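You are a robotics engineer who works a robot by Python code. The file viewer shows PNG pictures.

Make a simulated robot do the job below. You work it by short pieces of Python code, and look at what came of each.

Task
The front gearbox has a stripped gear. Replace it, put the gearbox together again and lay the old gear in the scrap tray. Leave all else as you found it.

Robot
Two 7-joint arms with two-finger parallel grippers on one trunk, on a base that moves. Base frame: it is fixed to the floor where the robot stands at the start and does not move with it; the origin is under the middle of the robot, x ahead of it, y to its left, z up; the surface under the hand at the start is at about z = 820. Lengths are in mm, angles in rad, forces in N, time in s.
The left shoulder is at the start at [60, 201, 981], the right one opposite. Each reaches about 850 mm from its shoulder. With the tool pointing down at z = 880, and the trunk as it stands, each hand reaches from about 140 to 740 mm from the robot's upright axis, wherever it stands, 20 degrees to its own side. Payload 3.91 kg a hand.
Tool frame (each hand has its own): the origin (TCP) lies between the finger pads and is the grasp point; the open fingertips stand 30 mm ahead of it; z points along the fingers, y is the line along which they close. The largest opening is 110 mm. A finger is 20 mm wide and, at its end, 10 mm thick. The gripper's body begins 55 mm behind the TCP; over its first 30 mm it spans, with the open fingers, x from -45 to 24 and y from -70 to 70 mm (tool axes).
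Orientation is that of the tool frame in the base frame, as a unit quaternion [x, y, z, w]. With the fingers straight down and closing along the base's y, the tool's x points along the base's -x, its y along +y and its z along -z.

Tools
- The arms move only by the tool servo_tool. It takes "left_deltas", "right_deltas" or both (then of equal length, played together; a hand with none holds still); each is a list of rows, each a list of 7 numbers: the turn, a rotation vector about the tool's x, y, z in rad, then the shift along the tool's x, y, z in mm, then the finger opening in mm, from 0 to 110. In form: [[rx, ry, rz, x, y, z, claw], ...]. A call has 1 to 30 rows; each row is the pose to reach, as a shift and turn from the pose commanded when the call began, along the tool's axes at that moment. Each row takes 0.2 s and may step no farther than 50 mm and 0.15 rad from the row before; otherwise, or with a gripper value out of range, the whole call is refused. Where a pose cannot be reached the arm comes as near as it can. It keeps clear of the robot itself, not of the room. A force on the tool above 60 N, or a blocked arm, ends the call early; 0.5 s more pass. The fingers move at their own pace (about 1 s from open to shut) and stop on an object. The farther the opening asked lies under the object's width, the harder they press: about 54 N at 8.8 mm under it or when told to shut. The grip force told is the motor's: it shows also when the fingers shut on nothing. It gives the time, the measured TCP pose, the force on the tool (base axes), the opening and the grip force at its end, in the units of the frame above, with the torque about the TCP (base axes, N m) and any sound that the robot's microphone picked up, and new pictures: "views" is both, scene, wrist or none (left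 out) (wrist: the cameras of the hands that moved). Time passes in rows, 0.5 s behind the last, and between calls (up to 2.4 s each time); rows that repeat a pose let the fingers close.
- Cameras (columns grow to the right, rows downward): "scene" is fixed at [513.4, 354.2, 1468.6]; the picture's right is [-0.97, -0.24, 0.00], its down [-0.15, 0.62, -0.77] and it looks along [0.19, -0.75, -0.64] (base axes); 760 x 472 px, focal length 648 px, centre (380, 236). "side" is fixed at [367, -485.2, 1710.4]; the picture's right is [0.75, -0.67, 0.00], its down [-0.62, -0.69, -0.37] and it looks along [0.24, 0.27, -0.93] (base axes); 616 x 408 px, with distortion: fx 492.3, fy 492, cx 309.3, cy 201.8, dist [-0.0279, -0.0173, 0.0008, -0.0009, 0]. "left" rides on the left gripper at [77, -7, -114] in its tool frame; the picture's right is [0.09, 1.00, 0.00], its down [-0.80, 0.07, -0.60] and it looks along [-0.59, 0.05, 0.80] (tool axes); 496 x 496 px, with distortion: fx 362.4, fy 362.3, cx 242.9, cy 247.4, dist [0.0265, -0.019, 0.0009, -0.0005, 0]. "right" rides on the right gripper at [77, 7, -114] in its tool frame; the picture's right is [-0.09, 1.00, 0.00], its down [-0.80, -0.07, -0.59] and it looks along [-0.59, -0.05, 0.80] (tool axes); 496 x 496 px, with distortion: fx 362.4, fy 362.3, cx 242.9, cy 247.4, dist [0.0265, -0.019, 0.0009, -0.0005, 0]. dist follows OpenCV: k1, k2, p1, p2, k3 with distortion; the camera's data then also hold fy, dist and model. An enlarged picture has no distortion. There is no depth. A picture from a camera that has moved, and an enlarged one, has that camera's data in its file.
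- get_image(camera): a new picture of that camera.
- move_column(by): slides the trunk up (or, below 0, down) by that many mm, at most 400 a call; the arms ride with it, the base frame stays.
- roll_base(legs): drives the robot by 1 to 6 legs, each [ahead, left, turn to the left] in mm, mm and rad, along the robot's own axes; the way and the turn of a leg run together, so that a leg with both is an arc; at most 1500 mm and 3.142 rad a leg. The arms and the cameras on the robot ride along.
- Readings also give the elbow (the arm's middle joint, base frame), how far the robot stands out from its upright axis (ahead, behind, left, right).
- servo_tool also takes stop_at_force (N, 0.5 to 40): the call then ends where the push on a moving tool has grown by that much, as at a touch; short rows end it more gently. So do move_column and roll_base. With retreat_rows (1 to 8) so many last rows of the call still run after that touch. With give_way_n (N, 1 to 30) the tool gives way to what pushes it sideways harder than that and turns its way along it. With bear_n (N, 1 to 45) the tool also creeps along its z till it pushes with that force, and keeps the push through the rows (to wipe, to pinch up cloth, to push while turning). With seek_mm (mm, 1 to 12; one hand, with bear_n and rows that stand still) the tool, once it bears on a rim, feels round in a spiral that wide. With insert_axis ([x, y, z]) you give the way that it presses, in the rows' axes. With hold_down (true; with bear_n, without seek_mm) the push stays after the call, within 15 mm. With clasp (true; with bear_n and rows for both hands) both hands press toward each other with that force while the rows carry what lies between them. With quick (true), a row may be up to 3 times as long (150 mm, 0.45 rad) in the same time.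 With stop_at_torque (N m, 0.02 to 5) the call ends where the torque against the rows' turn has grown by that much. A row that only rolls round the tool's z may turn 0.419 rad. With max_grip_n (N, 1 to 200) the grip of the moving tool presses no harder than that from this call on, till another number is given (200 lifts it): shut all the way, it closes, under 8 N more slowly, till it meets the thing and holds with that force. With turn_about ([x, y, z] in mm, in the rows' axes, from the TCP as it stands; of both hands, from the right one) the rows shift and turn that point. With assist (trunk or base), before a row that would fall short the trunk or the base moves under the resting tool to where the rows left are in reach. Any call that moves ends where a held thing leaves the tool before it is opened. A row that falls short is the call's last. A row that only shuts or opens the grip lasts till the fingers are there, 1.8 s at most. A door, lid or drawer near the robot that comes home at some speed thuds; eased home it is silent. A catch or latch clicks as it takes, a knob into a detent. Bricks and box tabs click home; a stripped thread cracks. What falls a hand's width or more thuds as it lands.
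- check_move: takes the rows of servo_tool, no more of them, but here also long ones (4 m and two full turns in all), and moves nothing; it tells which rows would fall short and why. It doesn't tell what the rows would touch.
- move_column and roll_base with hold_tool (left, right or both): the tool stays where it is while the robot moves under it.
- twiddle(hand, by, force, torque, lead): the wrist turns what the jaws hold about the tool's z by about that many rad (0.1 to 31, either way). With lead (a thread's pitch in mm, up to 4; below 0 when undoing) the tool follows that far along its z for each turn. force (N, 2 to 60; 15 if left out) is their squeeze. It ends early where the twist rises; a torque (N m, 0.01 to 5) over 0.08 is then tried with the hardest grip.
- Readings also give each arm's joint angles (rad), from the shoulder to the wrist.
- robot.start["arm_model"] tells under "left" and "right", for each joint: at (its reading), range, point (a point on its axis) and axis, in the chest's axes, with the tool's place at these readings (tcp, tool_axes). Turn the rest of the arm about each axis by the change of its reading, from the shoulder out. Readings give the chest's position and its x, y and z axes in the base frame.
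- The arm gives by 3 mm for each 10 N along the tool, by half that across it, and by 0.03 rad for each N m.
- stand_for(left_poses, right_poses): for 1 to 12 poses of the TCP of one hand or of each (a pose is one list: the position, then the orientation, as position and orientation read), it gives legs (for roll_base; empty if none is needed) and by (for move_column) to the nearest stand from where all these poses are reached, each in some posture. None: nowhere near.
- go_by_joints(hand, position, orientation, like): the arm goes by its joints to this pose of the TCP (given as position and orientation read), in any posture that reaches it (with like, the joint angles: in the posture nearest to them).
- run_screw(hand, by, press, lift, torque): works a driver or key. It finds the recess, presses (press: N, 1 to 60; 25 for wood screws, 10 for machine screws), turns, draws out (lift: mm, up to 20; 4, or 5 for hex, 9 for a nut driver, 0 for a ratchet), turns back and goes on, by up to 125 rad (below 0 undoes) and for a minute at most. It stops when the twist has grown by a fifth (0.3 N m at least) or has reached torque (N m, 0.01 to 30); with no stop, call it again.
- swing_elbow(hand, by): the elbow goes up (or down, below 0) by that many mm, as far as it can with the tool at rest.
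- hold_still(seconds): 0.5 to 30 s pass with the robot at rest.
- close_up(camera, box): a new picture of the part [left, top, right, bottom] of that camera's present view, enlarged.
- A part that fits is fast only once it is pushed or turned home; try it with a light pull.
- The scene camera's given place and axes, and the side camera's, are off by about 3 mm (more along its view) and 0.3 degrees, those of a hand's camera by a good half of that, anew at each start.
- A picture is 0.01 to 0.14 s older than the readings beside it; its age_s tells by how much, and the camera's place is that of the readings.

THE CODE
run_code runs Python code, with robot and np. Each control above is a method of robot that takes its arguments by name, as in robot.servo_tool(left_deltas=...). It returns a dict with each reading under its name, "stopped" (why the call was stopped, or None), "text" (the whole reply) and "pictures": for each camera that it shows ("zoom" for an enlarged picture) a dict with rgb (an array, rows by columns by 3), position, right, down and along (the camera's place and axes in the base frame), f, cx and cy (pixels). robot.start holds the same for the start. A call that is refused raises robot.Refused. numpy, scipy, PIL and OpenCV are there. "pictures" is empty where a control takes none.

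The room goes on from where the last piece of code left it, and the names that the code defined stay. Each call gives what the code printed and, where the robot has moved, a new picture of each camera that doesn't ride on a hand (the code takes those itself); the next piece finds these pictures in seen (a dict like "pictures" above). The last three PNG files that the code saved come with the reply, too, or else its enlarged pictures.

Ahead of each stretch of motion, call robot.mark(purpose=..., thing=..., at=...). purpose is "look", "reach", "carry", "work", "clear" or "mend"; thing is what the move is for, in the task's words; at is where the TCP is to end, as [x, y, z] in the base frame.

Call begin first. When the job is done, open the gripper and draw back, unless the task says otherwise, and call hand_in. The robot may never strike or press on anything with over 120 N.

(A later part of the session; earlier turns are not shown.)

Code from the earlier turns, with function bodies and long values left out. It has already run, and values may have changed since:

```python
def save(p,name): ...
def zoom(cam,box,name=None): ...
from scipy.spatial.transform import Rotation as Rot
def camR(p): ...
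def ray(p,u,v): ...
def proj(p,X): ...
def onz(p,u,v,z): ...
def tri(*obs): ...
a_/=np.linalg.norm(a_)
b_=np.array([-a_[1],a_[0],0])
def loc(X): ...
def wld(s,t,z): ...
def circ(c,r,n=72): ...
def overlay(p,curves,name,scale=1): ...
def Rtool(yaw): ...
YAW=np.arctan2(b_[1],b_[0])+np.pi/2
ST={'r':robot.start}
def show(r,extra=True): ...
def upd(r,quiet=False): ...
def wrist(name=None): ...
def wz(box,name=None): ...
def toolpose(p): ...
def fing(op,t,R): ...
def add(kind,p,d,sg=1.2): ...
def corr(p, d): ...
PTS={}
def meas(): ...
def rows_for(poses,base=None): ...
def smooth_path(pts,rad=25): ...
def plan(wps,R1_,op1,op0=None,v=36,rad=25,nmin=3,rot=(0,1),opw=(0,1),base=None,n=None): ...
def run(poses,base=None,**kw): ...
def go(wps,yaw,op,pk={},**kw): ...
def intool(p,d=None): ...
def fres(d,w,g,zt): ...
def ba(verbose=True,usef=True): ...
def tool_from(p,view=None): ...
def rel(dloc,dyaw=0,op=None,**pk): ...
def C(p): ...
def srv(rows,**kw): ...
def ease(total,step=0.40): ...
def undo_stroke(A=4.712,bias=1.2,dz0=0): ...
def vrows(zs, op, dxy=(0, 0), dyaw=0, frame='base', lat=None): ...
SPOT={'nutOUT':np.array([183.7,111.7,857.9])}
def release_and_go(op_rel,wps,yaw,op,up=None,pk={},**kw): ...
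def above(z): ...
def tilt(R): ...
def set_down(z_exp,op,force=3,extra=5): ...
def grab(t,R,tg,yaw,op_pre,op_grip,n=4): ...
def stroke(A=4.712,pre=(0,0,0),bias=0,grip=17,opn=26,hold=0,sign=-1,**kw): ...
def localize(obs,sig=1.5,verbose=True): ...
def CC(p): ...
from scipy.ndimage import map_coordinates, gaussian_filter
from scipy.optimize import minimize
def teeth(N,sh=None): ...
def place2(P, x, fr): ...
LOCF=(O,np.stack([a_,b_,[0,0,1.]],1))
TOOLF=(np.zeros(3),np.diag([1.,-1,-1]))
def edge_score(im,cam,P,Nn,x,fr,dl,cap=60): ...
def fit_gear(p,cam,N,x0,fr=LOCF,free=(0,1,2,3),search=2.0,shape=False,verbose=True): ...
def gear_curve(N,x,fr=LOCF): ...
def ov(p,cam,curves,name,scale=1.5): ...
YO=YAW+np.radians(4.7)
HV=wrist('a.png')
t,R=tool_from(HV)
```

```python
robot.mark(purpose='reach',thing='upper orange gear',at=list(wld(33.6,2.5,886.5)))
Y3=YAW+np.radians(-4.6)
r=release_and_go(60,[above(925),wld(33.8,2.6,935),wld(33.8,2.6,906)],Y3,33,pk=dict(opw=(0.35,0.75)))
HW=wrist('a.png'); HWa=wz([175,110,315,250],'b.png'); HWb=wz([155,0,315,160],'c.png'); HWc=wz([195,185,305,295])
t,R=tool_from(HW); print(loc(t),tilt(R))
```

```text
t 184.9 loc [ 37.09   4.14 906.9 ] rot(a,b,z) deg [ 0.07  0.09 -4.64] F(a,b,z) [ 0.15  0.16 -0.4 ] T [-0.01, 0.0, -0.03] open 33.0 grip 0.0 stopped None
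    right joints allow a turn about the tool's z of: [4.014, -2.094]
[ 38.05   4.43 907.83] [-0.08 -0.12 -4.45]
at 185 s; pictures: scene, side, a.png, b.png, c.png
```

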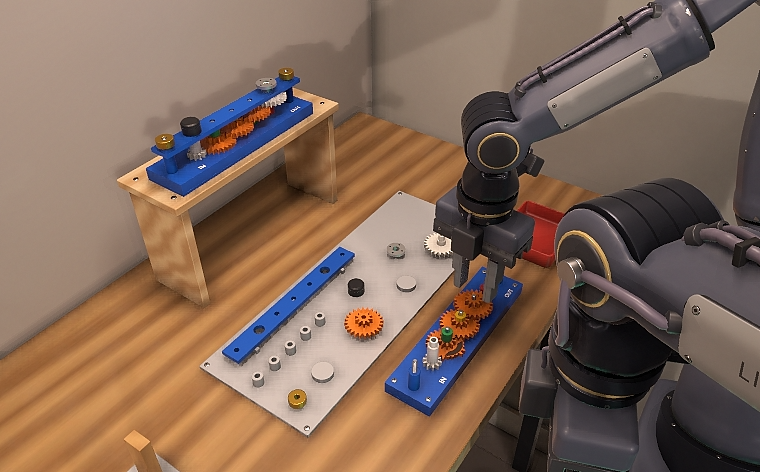

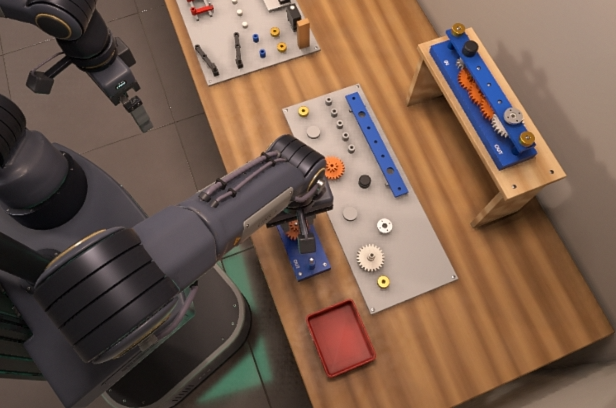

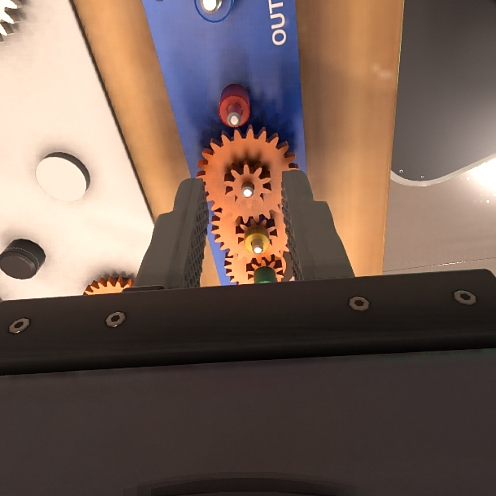

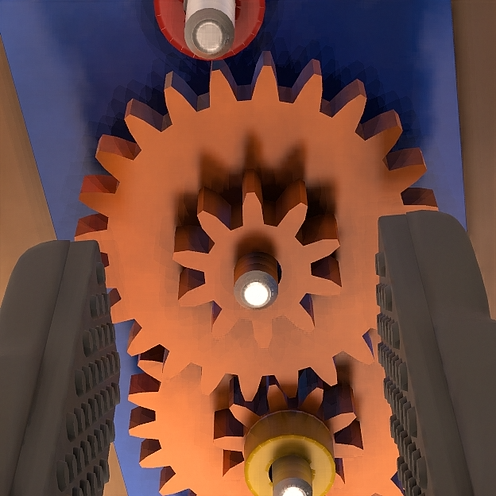

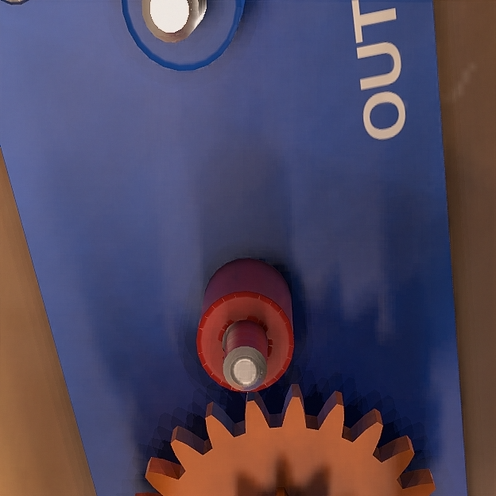

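```python
t,R=localize([(HWb,'sOUT',170,13),(HWa,'p4',209,37),(HWa,'p3',257,293),(HWa,'p2',294,494)])
xw3=fit_gear(HWa,CC(HWa),24,[33.6,2.6,855.3,0],search=1); xp3=fit_gear(HWa,CC(HWa),10,[33.6,2.6,863.4,0],search=1,free=(0,1,3))
xp2=fit_gear(HWc,CC(HWc),10,[0,2.6,856.3,0],search=1,free=(0,1,3))
ov(HWa,CC(HWa),[gear_curve(24,xw3),gear_curve(10,xp3)],'a.png'); ov(HWc,CC(HWc),[gear_curve(10,xp2),circ(wld(-0.3,2.7,863.3),7),circ(wld(-0.3,2.7,863.3),3.5)],'b.png')
```

```text
TCP [ 37.93   3.86 908.66] tilt [-0.1  -0.08 -4.5 ] res [ 0.7 -0.9  1.  -0.1 -0.6  0.5 -1.1  1.2] d [ 0.6   0.41 -0.67]
gear 24 [ 33.81   2.57 856.32   2.95] score 36.5
gear 10 [ 33.32   2.65 863.4   -4.54] score 40.5
gear 10 [ -1.41   3.21 856.3    3.51] score 31.9
at 185 s; pictures: a.png, b.png
```

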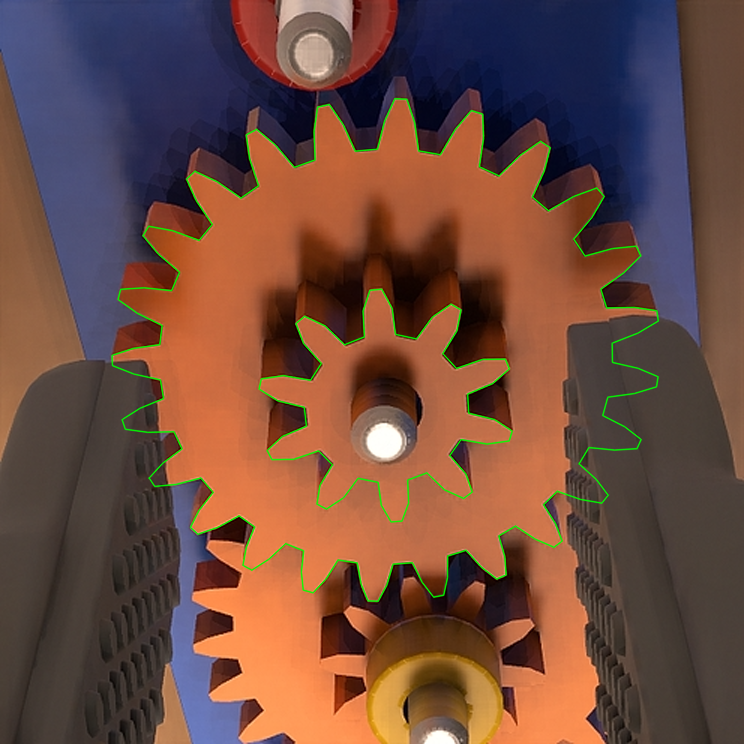

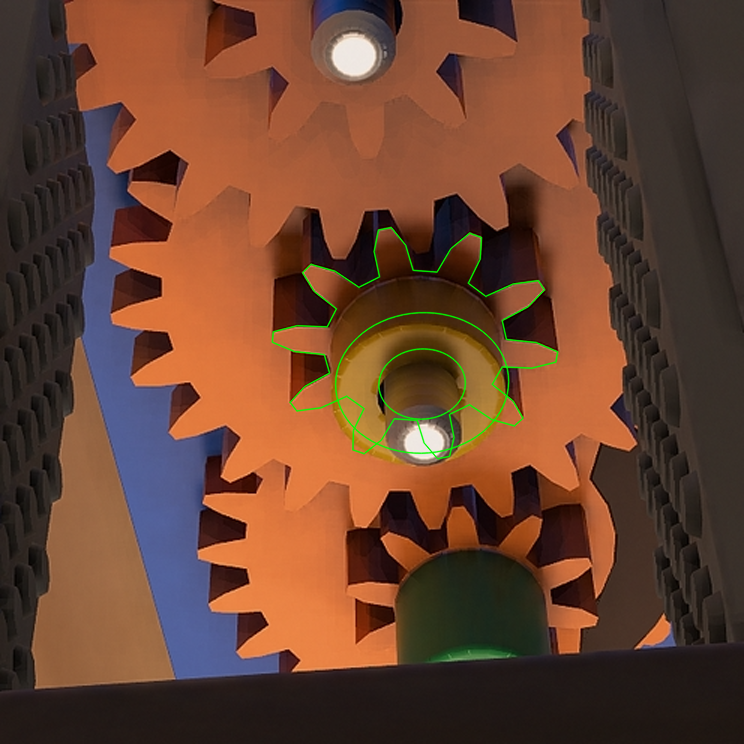

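```python
r=grab(t,R,wld(33.9,2.6,887.5),YAW+np.radians(-4.55),30,17,n=5)
HX=wrist(); HXa=wz([170,110,320,260]); HXb=wz([195,185,305,295],'b.png')
xg=fit_gear(HXa,intool(HXa),24,[0,0,-31,0],fr=TOOLF); xq=fit_gear(HXa,intool(HXa),10,[0,0,xg[2]+8,0],fr=TOOLF,free=(0,1,3)); ov(HXa,intool(HXa),[gear_curve(24,xg,TOOLF),gear_curve(10,xq,TOOLF)],'a.png')
zoom('scene',[435,265,515,335],'c.png');
```

```text
t 186.7 loc [ 32.66   1.43 887.8 ] rot(a,b,z) deg [ 0.32  0.06 -4.58] F(a,b,z) [1.56 0.69 5.6 ] T [0.0, 0.02, 0.0] open 21.8 grip 26.9 stopped None
    right joints allow a turn about the tool's z of: [5.061, -2.269]
gear 24 [  0.3    0.16 -32.5   -7.23] score 25.5
gear 10 [  0.21   0.1  -24.5    0.32] score 36.9
at 187 s; pictures: scene, side, b.png, a.png, c.png
```

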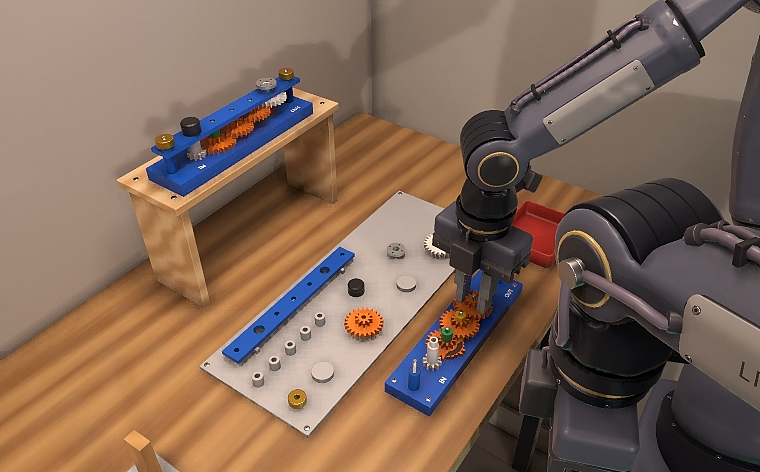

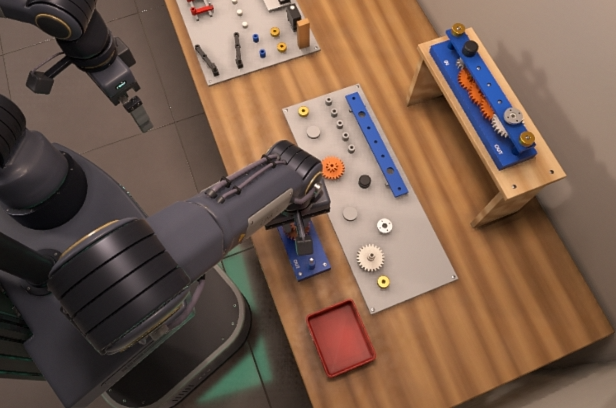

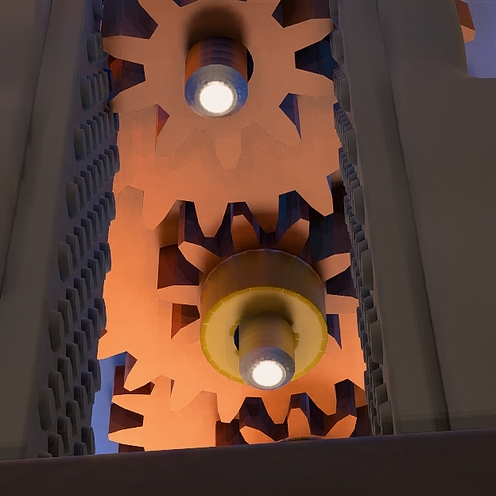

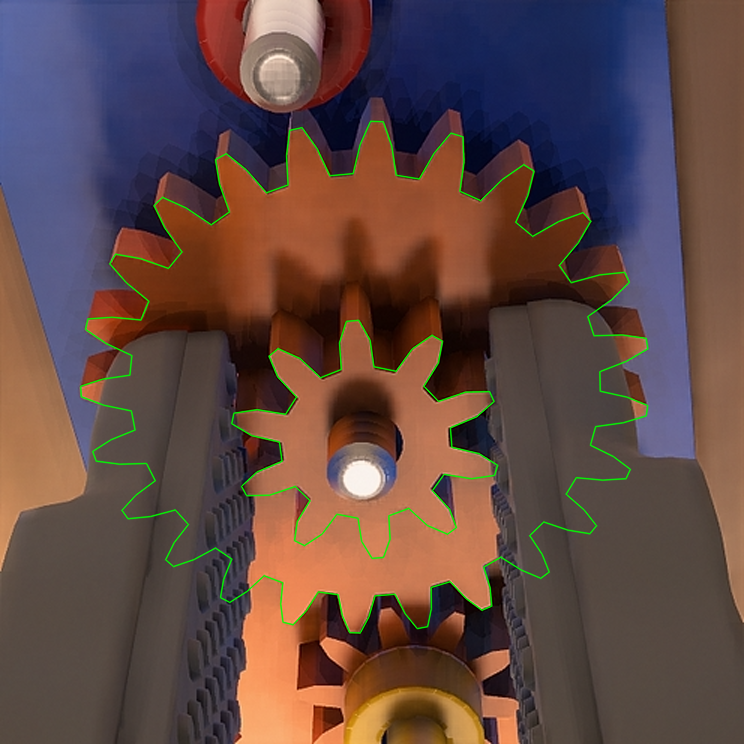

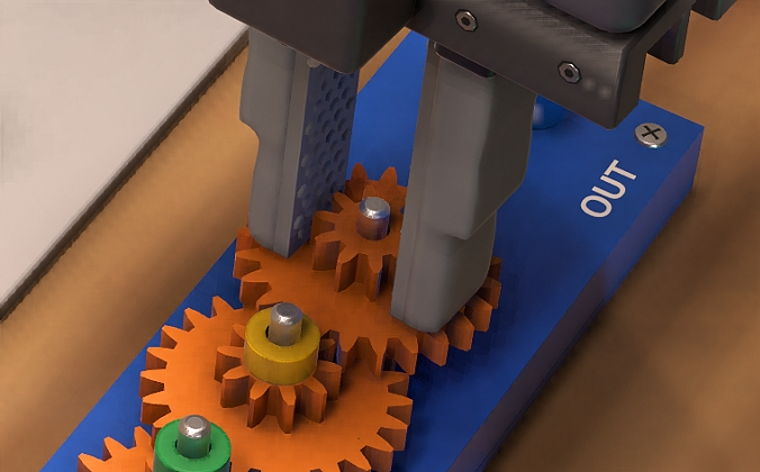

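```python
robot.mark(purpose='carry',thing='upper orange gear',at=list(wld(39.7,109.9,869)))
d=a_*0.6+b_*0.3
r=srv(vrows([2,4,7,11,15,20,25,30],17,(d[0],d[1])),stop_at_force=12)
if not r['stopped']:
    r=go([above(932),wld(39.7,109.9,928),wld(39.7,109.9,877)],Y3,17,pk=dict(rad=[12,40]))
    r=set_down(869,17)
    HY=wrist('a.png'); HYa=wz([170,110,320,260])
    t,R=tool_from(HY); print(loc(t),tilt(R)); SPOT['g3']=(loc(t)+loc(meas()[0]))/2
G4=zoom('scene',[425,270,515,360],'b.png'); zoom('scene',[365,235,445,305],'c.png');
```

```text
t 188.7 loc [ 31.11   2.13 917.4 ] rot(a,b,z) deg [ 0.32  0.06 -4.58] F(a,b,z) [ 0.25  0.2  -0.4 ] T [0.01, 0.03, 0.0] open 21.8 grip 26.3 stopped None
    right joints allow a turn about the tool's z of: [4.014, -2.094]
t 190.5 loc [ 40.22 107.75 874.9 ] rot(a,b,z) deg [-0.25  0.04 -4.58] F(a,b,z) [ 0.82  0.09 -1.  ] T [0.01, -0.03, 0.01] open 21.8 grip 26.3 stopped None
    right joints allow a turn about the tool's z of: [5.061, -2.094]
t 192.2 loc [ 40.5  108.71 869.2 ] rot(a,b,z) deg [-0.25  0.04 -4.58] F(a,b,z) [0.91 0.13 0.4 ] T [-0.04, 0.0, -0.02] open 21.8 grip 26.7 stopped stopped in row 6 (right hand): the force on the tool changed by as much as was asked; the commanded pose now lies on the row's line, as far along as the tool got
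    right joints allow a turn about the tool's z of: [5.061, -2.094] | stopped in row 6 (right hand): the force on the tool changed by as much as was asked; the commanded pose now lies on the row's line, as far along as the tool got
[ 42.12 108.77 869.76] [-0.29 -0.07 -4.44]
at 192 s; pictures: scene, side, a.png, b.png, c.png
```

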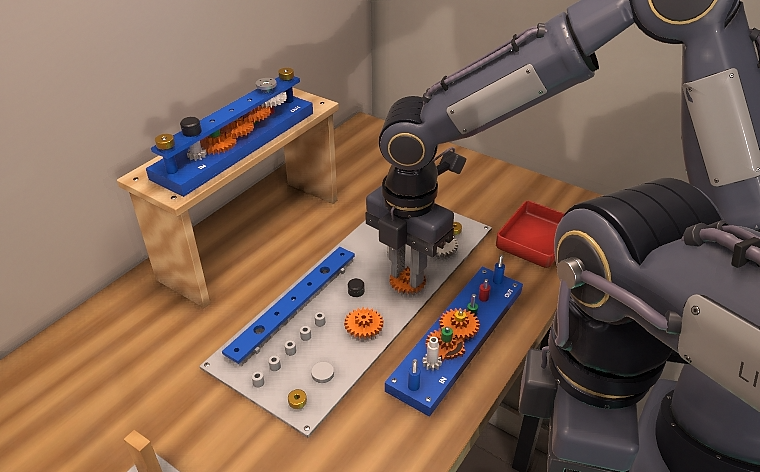

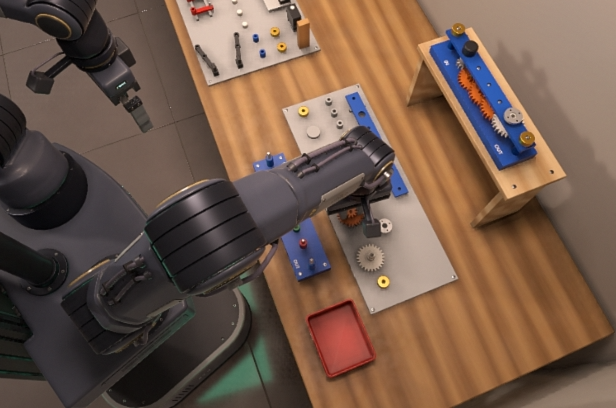

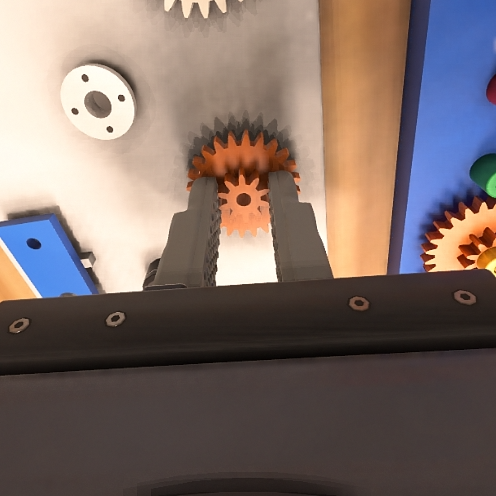

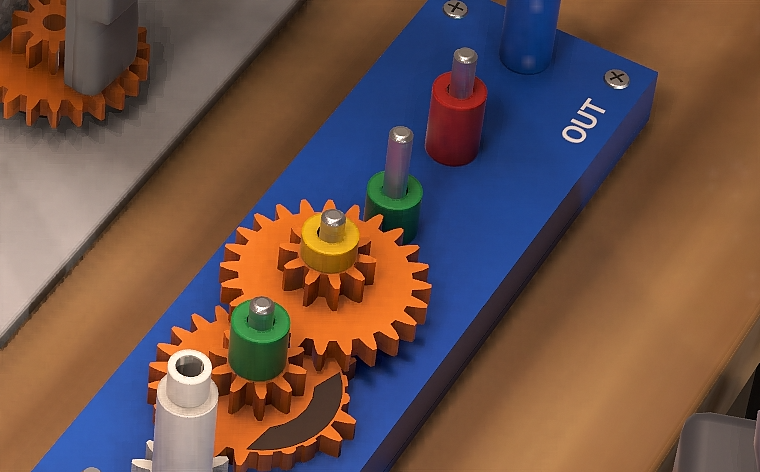

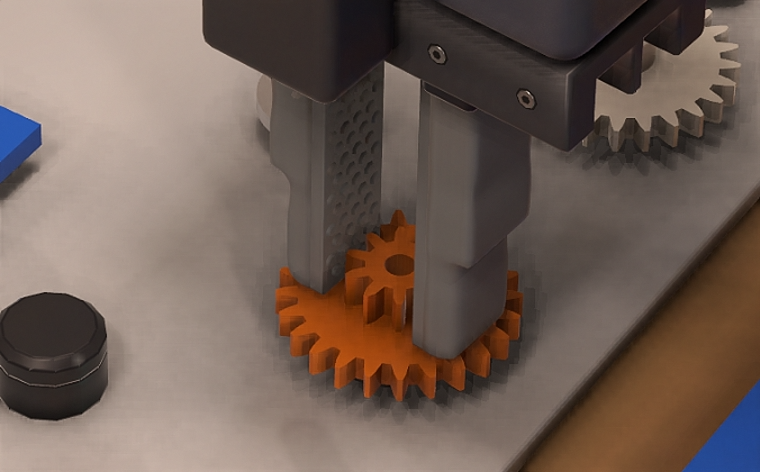

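```python
robot.mark(purpose='reach',thing='middle orange gear with yellow spacer',at=list(wld(-0.6,3,881)))
Y2=YAW+np.radians(3.5)
r=release_and_go(31,[above(920),wld(-1,3,930),wld(-1,3,902)],Y2,33,pk=dict(rad=35))
HZ=wrist('a.png'); HZa=wz([175,100,315,240],'b.png'); HZb=wz([165,0,315,150],'c.png'); HZc=wz([195,185,305,295])
t,R=tool_from(HZ); print(loc(t),tilt(R))
```

```text
t 194.9 loc [ -1.8    3.11 902.6 ] rot(a,b,z) deg [ 0.09 -0.07  3.5 ] F(a,b,z) [ 0.14 -0.37 -1.4 ] T [0.01, 0.01, -0.01] open 32.8 grip 0.0 stopped None
    right joints allow a turn about the tool's z of: [5.061, -2.094]
[  0.65   3.59 902.72] [-0.05 -0.06  3.62]
at 195 s; pictures: scene, side, a.png, b.png, c.png
```

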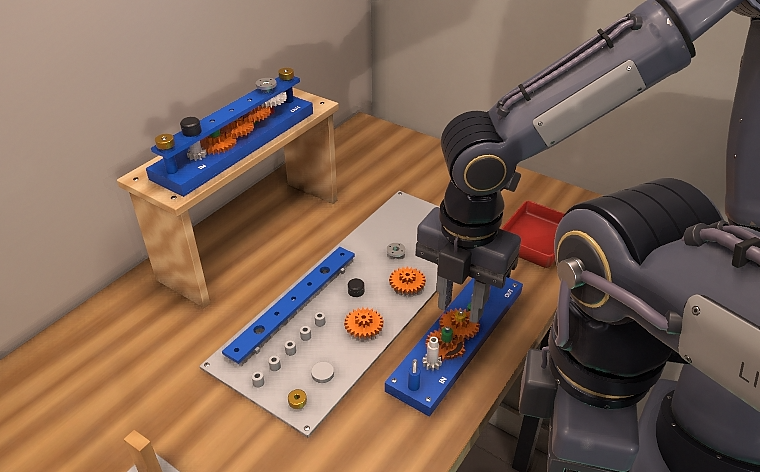

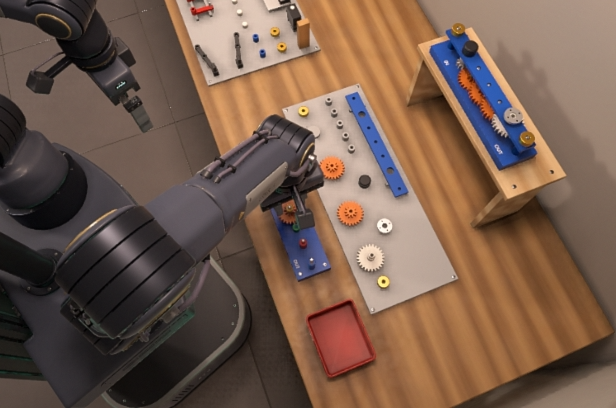

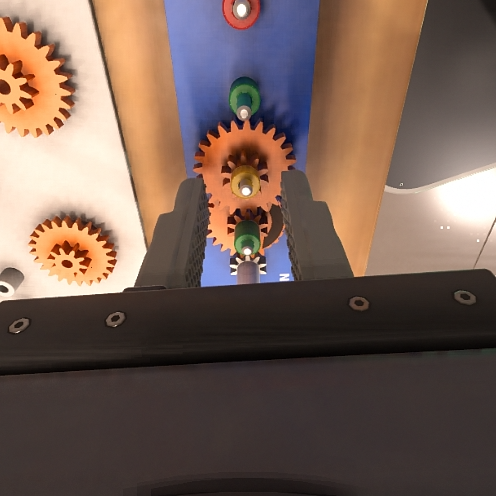

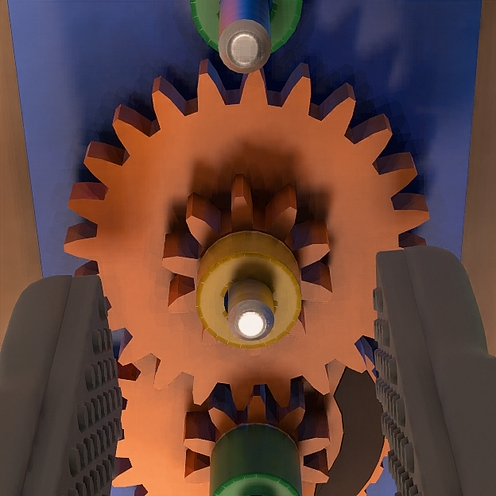

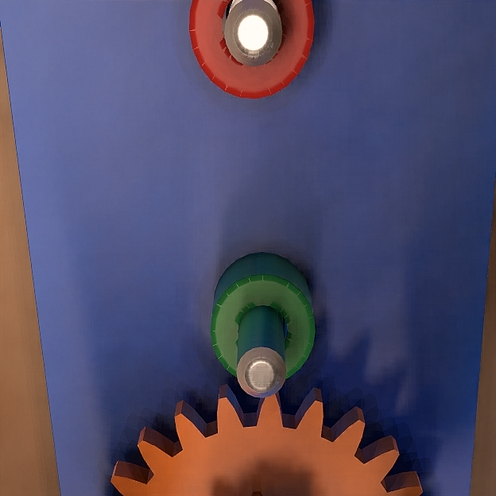

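```python
HZd=wz([205,205,290,290],'b.png')
t,R=localize([(HZb,'p4',253,33),(HZa,'p3',244,49),(HZa,'p2',251,323)])
print(proj(CC(HZd),PTS['p1']))
xw2=fit_gear(HZa,CC(HZa),24,[-0.5,2.8,848.8,0],search=1); xp2=fit_gear(HZa,CC(HZa),10,[-0.5,2.8,xw2[2]+8,0],search=1,free=(0,1,3))
def fit_circle(p,cam,x0,r,fr=LOCF,free=(0,1),sign=0,search=1.5,verbose=True):
    rgb=np.asarray(p['rgb']).astype(float); th=np.linspace(0,2*np.pi,72,endpoint=False); Nn=np.c_[np.cos(th),np.sin(th)]
    rs=np.atleast_1d(r); P=np.vstack([Nn*k for k in rs]); NN=np.vstack([Nn]*len(rs)); x=np.r_[x0[:3],0.]; free=list(free)
    def sc(im,y,dl):
        uv=proj(cam,np.vstack([place2(P-NN*dl,y,fr),place2(P+NN*dl,y,fr)])); n=len(P)
        v=np.stack([map_coordinates(im[...,k],[uv[:,1],uv[:,0]],order=1,mode='nearest') for k in range(3)],1)
        return np.mean(60*np.tanh(np.abs(v[:n]-v[n:]).sum(1)/120))
    im=gaussian_filter(rgb,(1.2,1.2,0)); g=np.arange(-search,search+.01,0.25)
    x=max((x+[dx,dy,0,0] for dx in g for dy in g),key=lambda y:sc(im,y,0.25))
    def f(v): y=x.copy(); y[free]=v; return -sc(im,y,0.2)
    v0=x[free]; s=minimize(f,v0,method='Nelder-Mead',options=dict(initial_simplex=np.vstack([v0,v0+np.diag(np.array([.2,.2,.6])[free])]),xatol=.005,fatol=1e-3)); x[free]=s.x
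    if verbose: print('circle',r,x[:3],'score',round(-s.fun,1))
    return x[:3]
cs=fit_circle(HZa,CC(HZa),[-0.5,3,xw2[2]+15],[7.0])
ov(HZa,CC(HZa),[gear_curve(24,xw2),gear_curve(10,xp2),circ(wld(*cs),7),circ(wld(*cs),3.5)],'a.png')
```

```text
TCP [ -0.64   3.63 902.67] tilt [-0.05 -0.    3.61] res [ 0.   0.8  0.3  0.1 -0.5 -0.4] d [-0.    0.87  0.81]
[245.89 272.16]
gear 24 [ -0.85   3.13 848.85  -3.54] score 37.6
gear 10 [ -0.85   3.11 856.85   4.08] score 28.9
circle [7.0] [ -0.75   2.43 863.85] score 20.4
at 195 s; pictures: b.png, a.png
```

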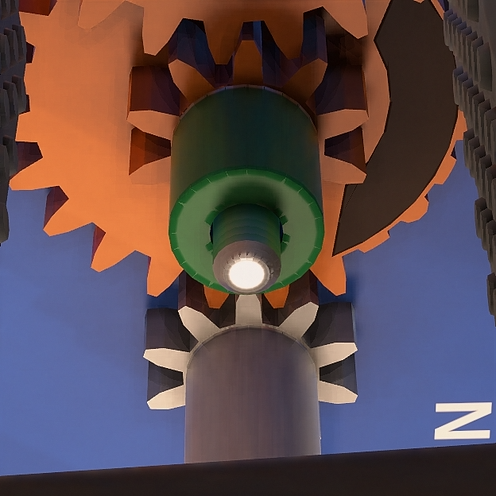

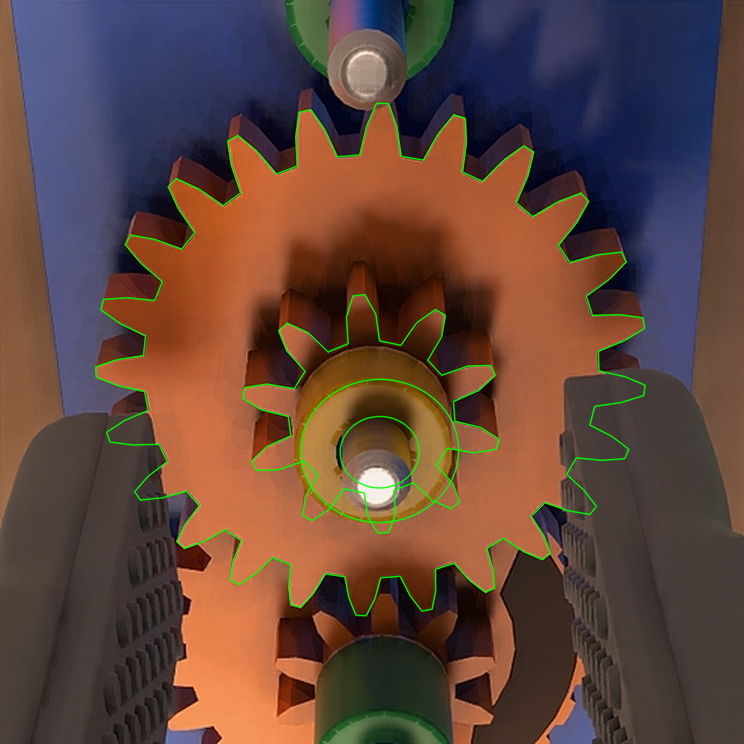

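```python
def grab(t,R,tg,yaw,op_pre,op_grip,n=5):
    b=(t,Rot.from_matrix(R)); R1=Rtool(yaw); rv=(b[1].inv()*R1).as_rotvec(); poses=[]
    fz={4:[.25,.65,.93,1],5:[.17,.5,.8,.97,1],6:[.12,.38,.66,.88,.98,1]}[n]
    for i,e in enumerate(fz):
        w=min(1,e*1.6); p=t+(tg-t)*np.array([w,w,e]); poses.append((p,b[1]*Rot.from_rotvec(rv*w),op_pre))
    poses.append((tg,R1,op_grip)); return run(poses,base=b)
r=grab(t,R,wld(-0.6,3.0,881.3),YAW+np.radians(4.0),ST['op'],17,n=5)
IA=wrist(); IAa=wz([170,110,320,260]); 
xg=fit_gear(IAa,intool(IAa),24,[0,0,-32,0],fr=TOOLF); xq=fit_gear(IAa,intool(IAa),10,[0,0,xg[2]+8,0],fr=TOOLF,free=(0,1,3)); ov(IAa,intool(IAa),[gear_curve(24,xg,TOOLF),gear_curve(10,xq,TOOLF)],'a.png')
zoom('scene',[425,290,505,360],'c.png');
```

```text
t 197.0 loc [ -2.57   3.46 881.5 ] rot(a,b,z) deg [0.07 0.09 4.01] F(a,b,z) [-1.09 -0.51  2.  ] T [0.03, -0.05, 0.0] open 21.7 grip 26.5 stopped None
    right joints allow a turn about the tool's z of: [5.061, -2.269]
gear 24 [  1.48   0.11 -32.04  -7.1 ] score 29.3
gear 10 [  1.47   0.23 -24.04   0.22] score 25.4
at 197 s; pictures: scene, side, a.png, c.png
```

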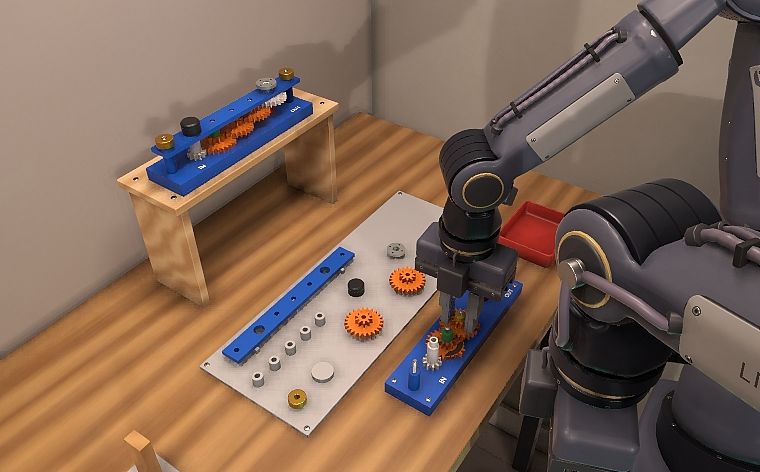

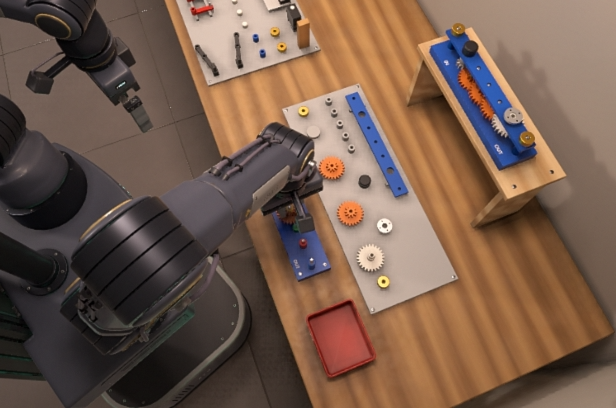

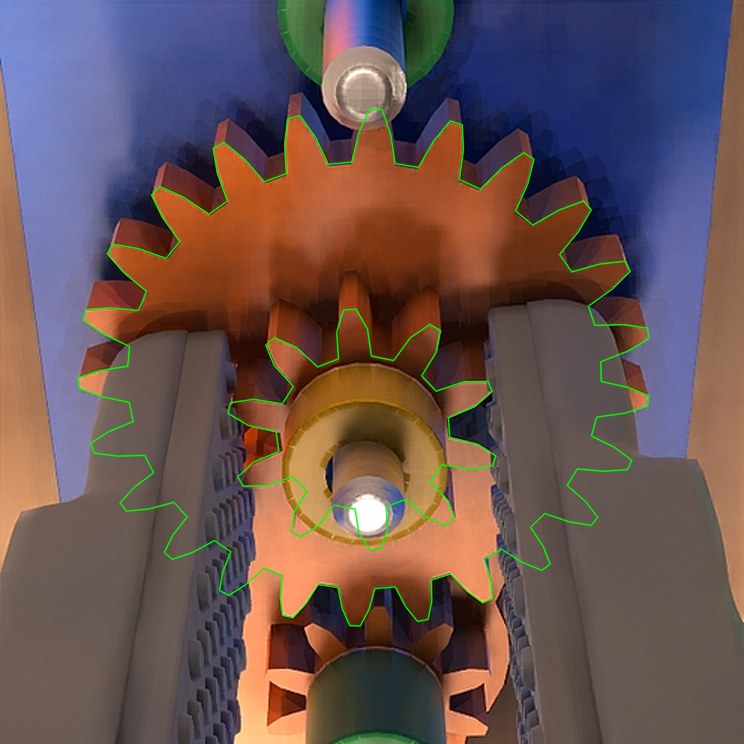

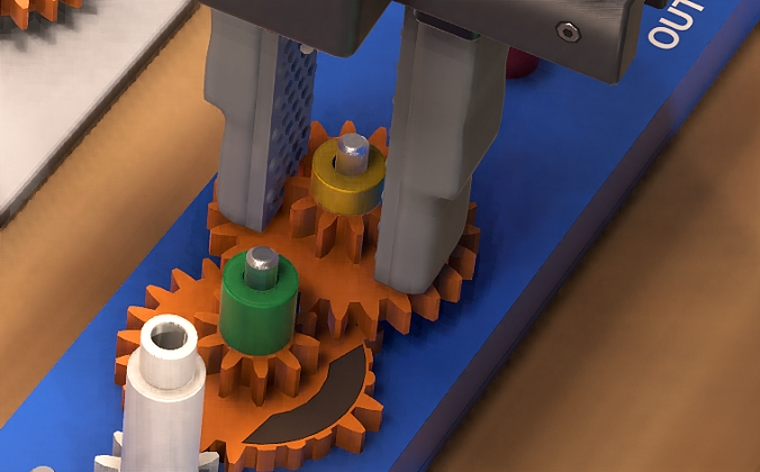

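```python
robot.mark(purpose='carry',thing='middle orange gear with yellow spacer',at=list(wld(-151.9,109.6,869)))
d=a_*0.1
r=srv(vrows([1.5,4,7,11,16,21,26,31,36],17,(d[0],d[1])),stop_at_force=9)
IB=wrist(); IBa=wz([170,110,320,260],'a.png'); zoom('scene',[425,275,505,365],'b.png');
```

```text
t 199.1 loc [ -0.85   4.   917.  ] rot(a,b,z) deg [0.07 0.09 4.01] F(a,b,z) [0.41 0.05 1.  ] T [0.01, 0.01, 0.02] open 21.7 grip 26.3 stopped None
    right joints allow a turn about the tool's z of: [5.061, -2.094]
at 199 s; pictures: scene, side, a.png, b.png
```

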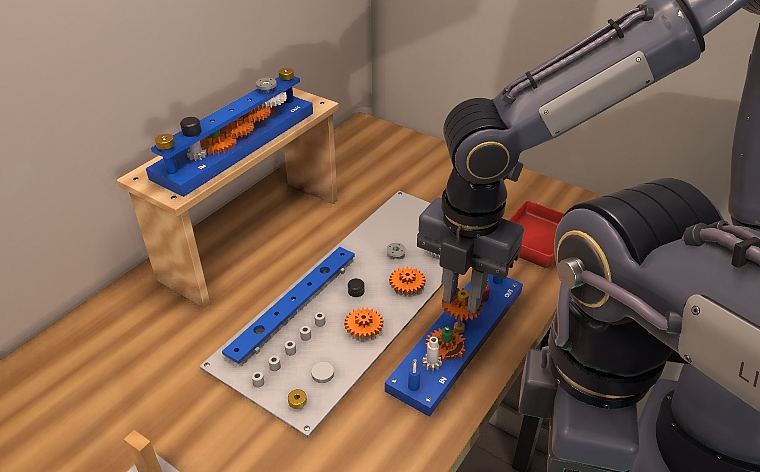

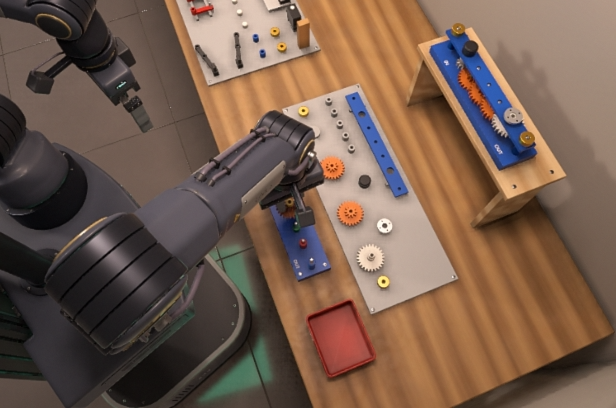

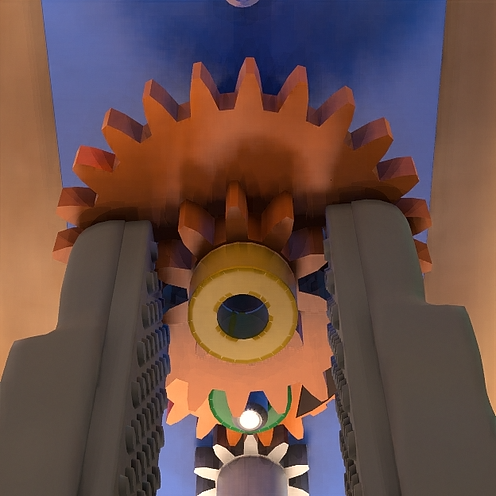

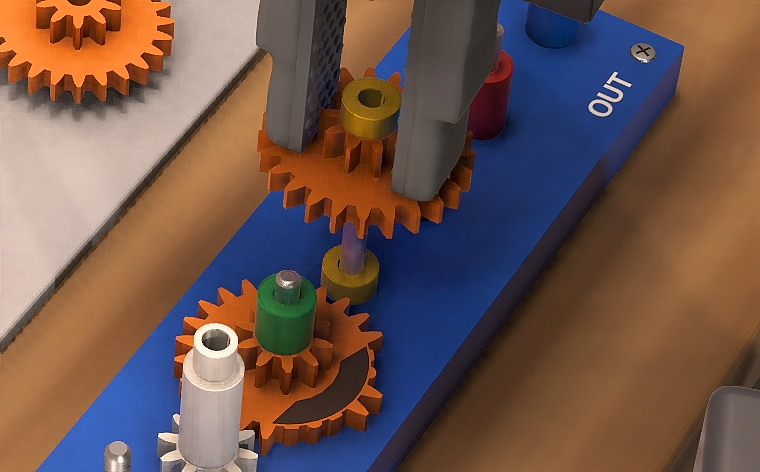

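```python
Y2=YAW+np.radians(4.0)
r=go([above(938),wld(-151.9,109.6,930),wld(-151.9,109.6,876)],Y2,17,pk=dict(rad=[18,40],v=30))
r=set_down(869,17)
IC=wrist(); ICa=wz([170,110,320,260],'a.png')
t,R=tool_from(IC); print(loc(t),tilt(R)); SPOT['g2']=(loc(t)+loc(meas()[0]))/2
G5=zoom('scene',[415,305,495,375],'b.png'); zoom('scene',[280,330,360,400],'c.png');
```

```text
t 202.0 loc [-150.87  107.97  875.1 ] rot(a,b,z) deg [0.   0.   4.01] F(a,b,z) [ 0.35  0.77 -0.1 ] T [0.02, -0.01, -0.02] open 21.7 grip 27.2 stopped None
    right joints allow a turn about the tool's z of: [4.538, -2.443]
t 203.7 loc [-151.01  109.2   868.8 ] rot(a,b,z) deg [-0.03  0.16  4.01] F(a,b,z) [ 0.29 -0.21 -0.1 ] T [0.01, 0.0, 0.02] open 21.7 grip 26.4 stopped stopped in row 6 (right hand): the force on the tool changed by as much as was asked; the commanded pose now lies on the row's line, as far along as the tool got
    right joints allow a turn about the tool's z of: [4.538, -2.443] | stopped in row 6 (right hand): the force on the tool changed by as much as was asked; the commanded pose now lies on the row's line, as far along as the tool got
[-150.68  108.    869.57] [-0.07  0.13  4.04]
at 204 s; pictures: scene, side, a.png, b.png, c.png
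```

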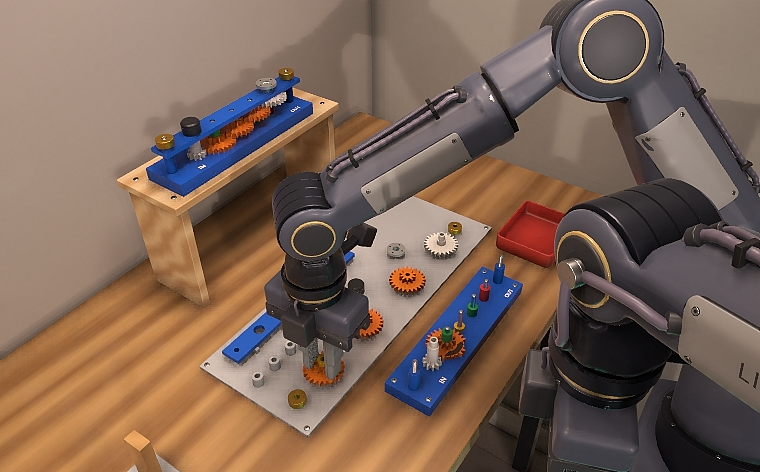

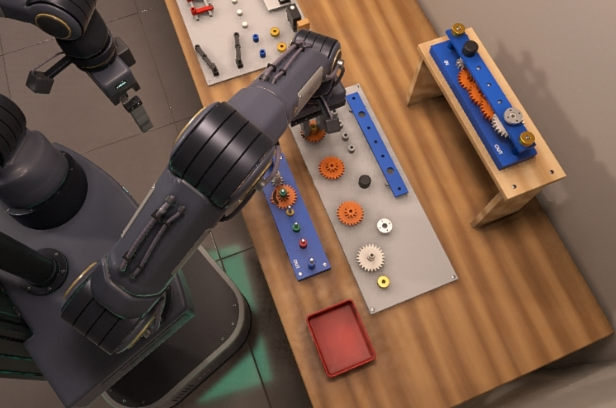

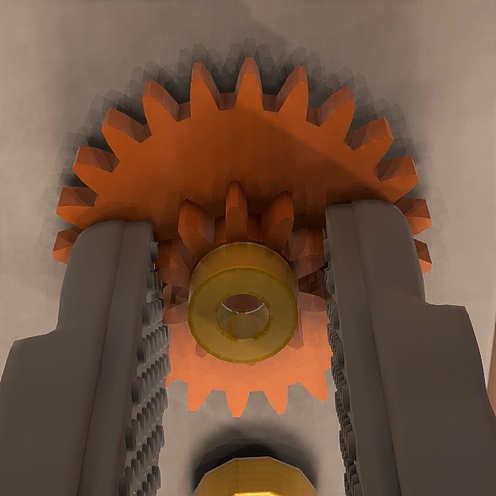

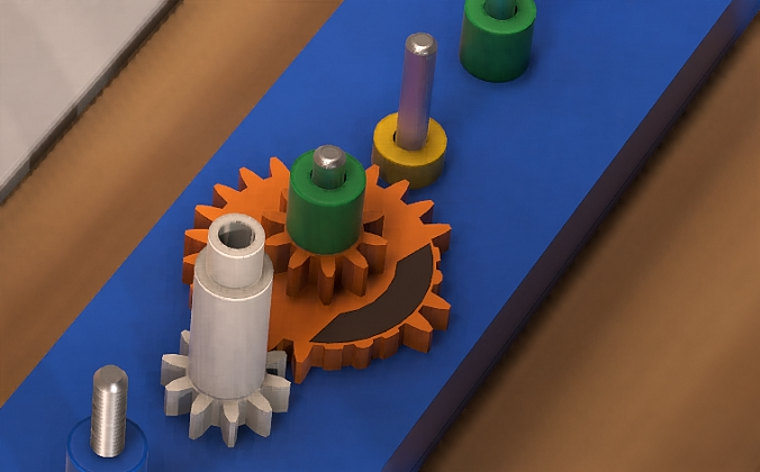

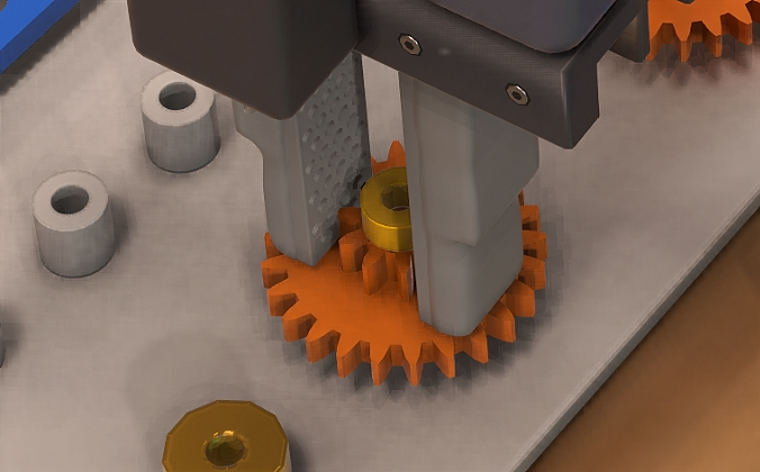

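```python
robot.mark(purpose='reach',thing='green spacer',at=list(wld(-34.8,2.8,884)))
r=release_and_go(31,[above(925),wld(-34.8,2.8,935),wld(-34.8,2.8,902)],YAW,24,pk=dict(rad=[35,22]))
ID=wrist('a.png'); IDa=wz([175,95,315,235],'b.png'); IDb=wz([165,0,315,150],'c.png'); IDc=wz([200,185,300,285])
t,R=tool_from(ID); print(loc(t),tilt(R))
```

```text
t 207.0 loc [-34.92   1.23 900.4 ] rot(a,b,z) deg [ 0.03 -0.16 -0.03] F(a,b,z) [0.59 0.43 0.2 ] T [0.01, 0.01, 0.0] open 23.9 grip 0.0 stopped None
    right joints allow a turn about the tool's z of: [4.887, -2.443]
[-35.27   1.16 901.43] [ 0.09 -0.28  0.16]
at 207 s; pictures: scene, side, a.png, b.png, c.png
```

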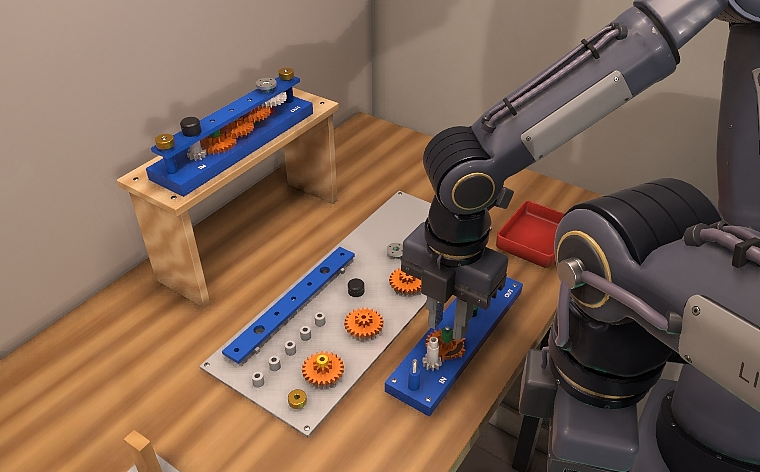

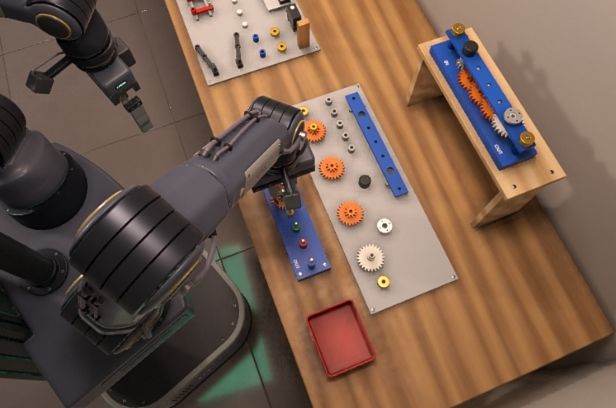

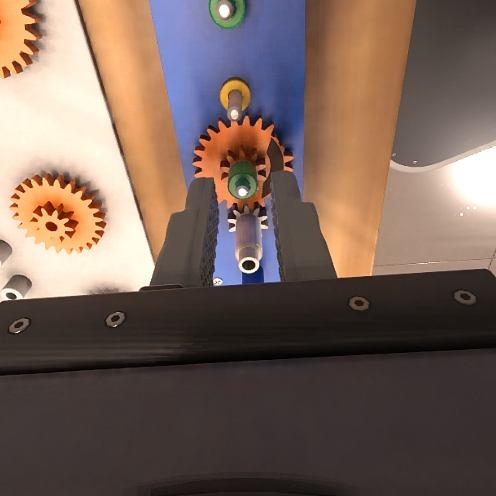

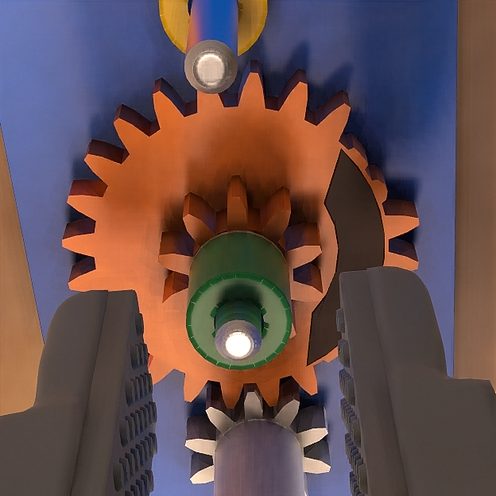

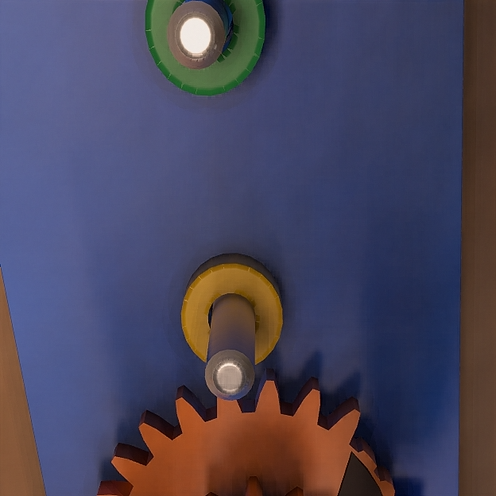

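```python
IDd=wz([0,155,120,275])
t,R=localize([(IDb,'p3',195,34),(IDa,'p2',210,68),(IDa,'p1',238,345)])
xw1=fit_gear(IDa,CC(IDa),24,[-34.8,2.8,842,0],search=1); xp1=fit_gear(IDa,CC(IDa),10,[-34.8,2.8,xw1[2]+8,0],search=1,free=(0,1,3))
xp0=fit_gear(IDc,CC(IDc),10,[-69,2.8,842,0],search=1,free=(0,1,3))
cs=fit_circle(IDa,CC(IDa),[-34.8,2.8,xw1[2]+22],[7.0])
xs=fit_gear(IDd,CC(IDd),24,[-59.8,111.9,837.5,0],search=1.5); xsp=fit_gear(IDd,CC(IDd),10,[xs[0],xs[1],xs[2]+8,0],search=1,free=(0,1,2,3))
ov(IDa,CC(IDa),[gear_curve(24,xw1),gear_curve(10,xp1),circ(wld(*cs),7)],'a.png'); ov(IDd,CC(IDd),[gear_curve(24,xs),gear_curve(10,xsp)],'b.png'); ov(IDc,CC(IDc),[gear_curve(10,xp0)],'c.png')
```

```text
TCP [-35.54   1.87 901.24] tilt [ 0.12 -0.28  0.13] res [ 0.4  0.1  0.   0.6 -1.  -0.8] d [-0.59  0.13  0.35]
gear 24 [-35.47   2.46 841.34   6.26] score 36.9
gear 10 [-35.53   2.44 849.34  -1.32] score 31.0
gear 10 [-70.15   2.58 842.     1.25] score 42.0
circle [7.0] [-35.4    2.7  863.34] score 31.4
gear 24 [-60.7  113.25 836.82  -6.08] score 51.7
gear 10 [-61.61 114.28 843.33   1.44] score 38.5
at 207 s; pictures: a.png, b.png, c.png
```

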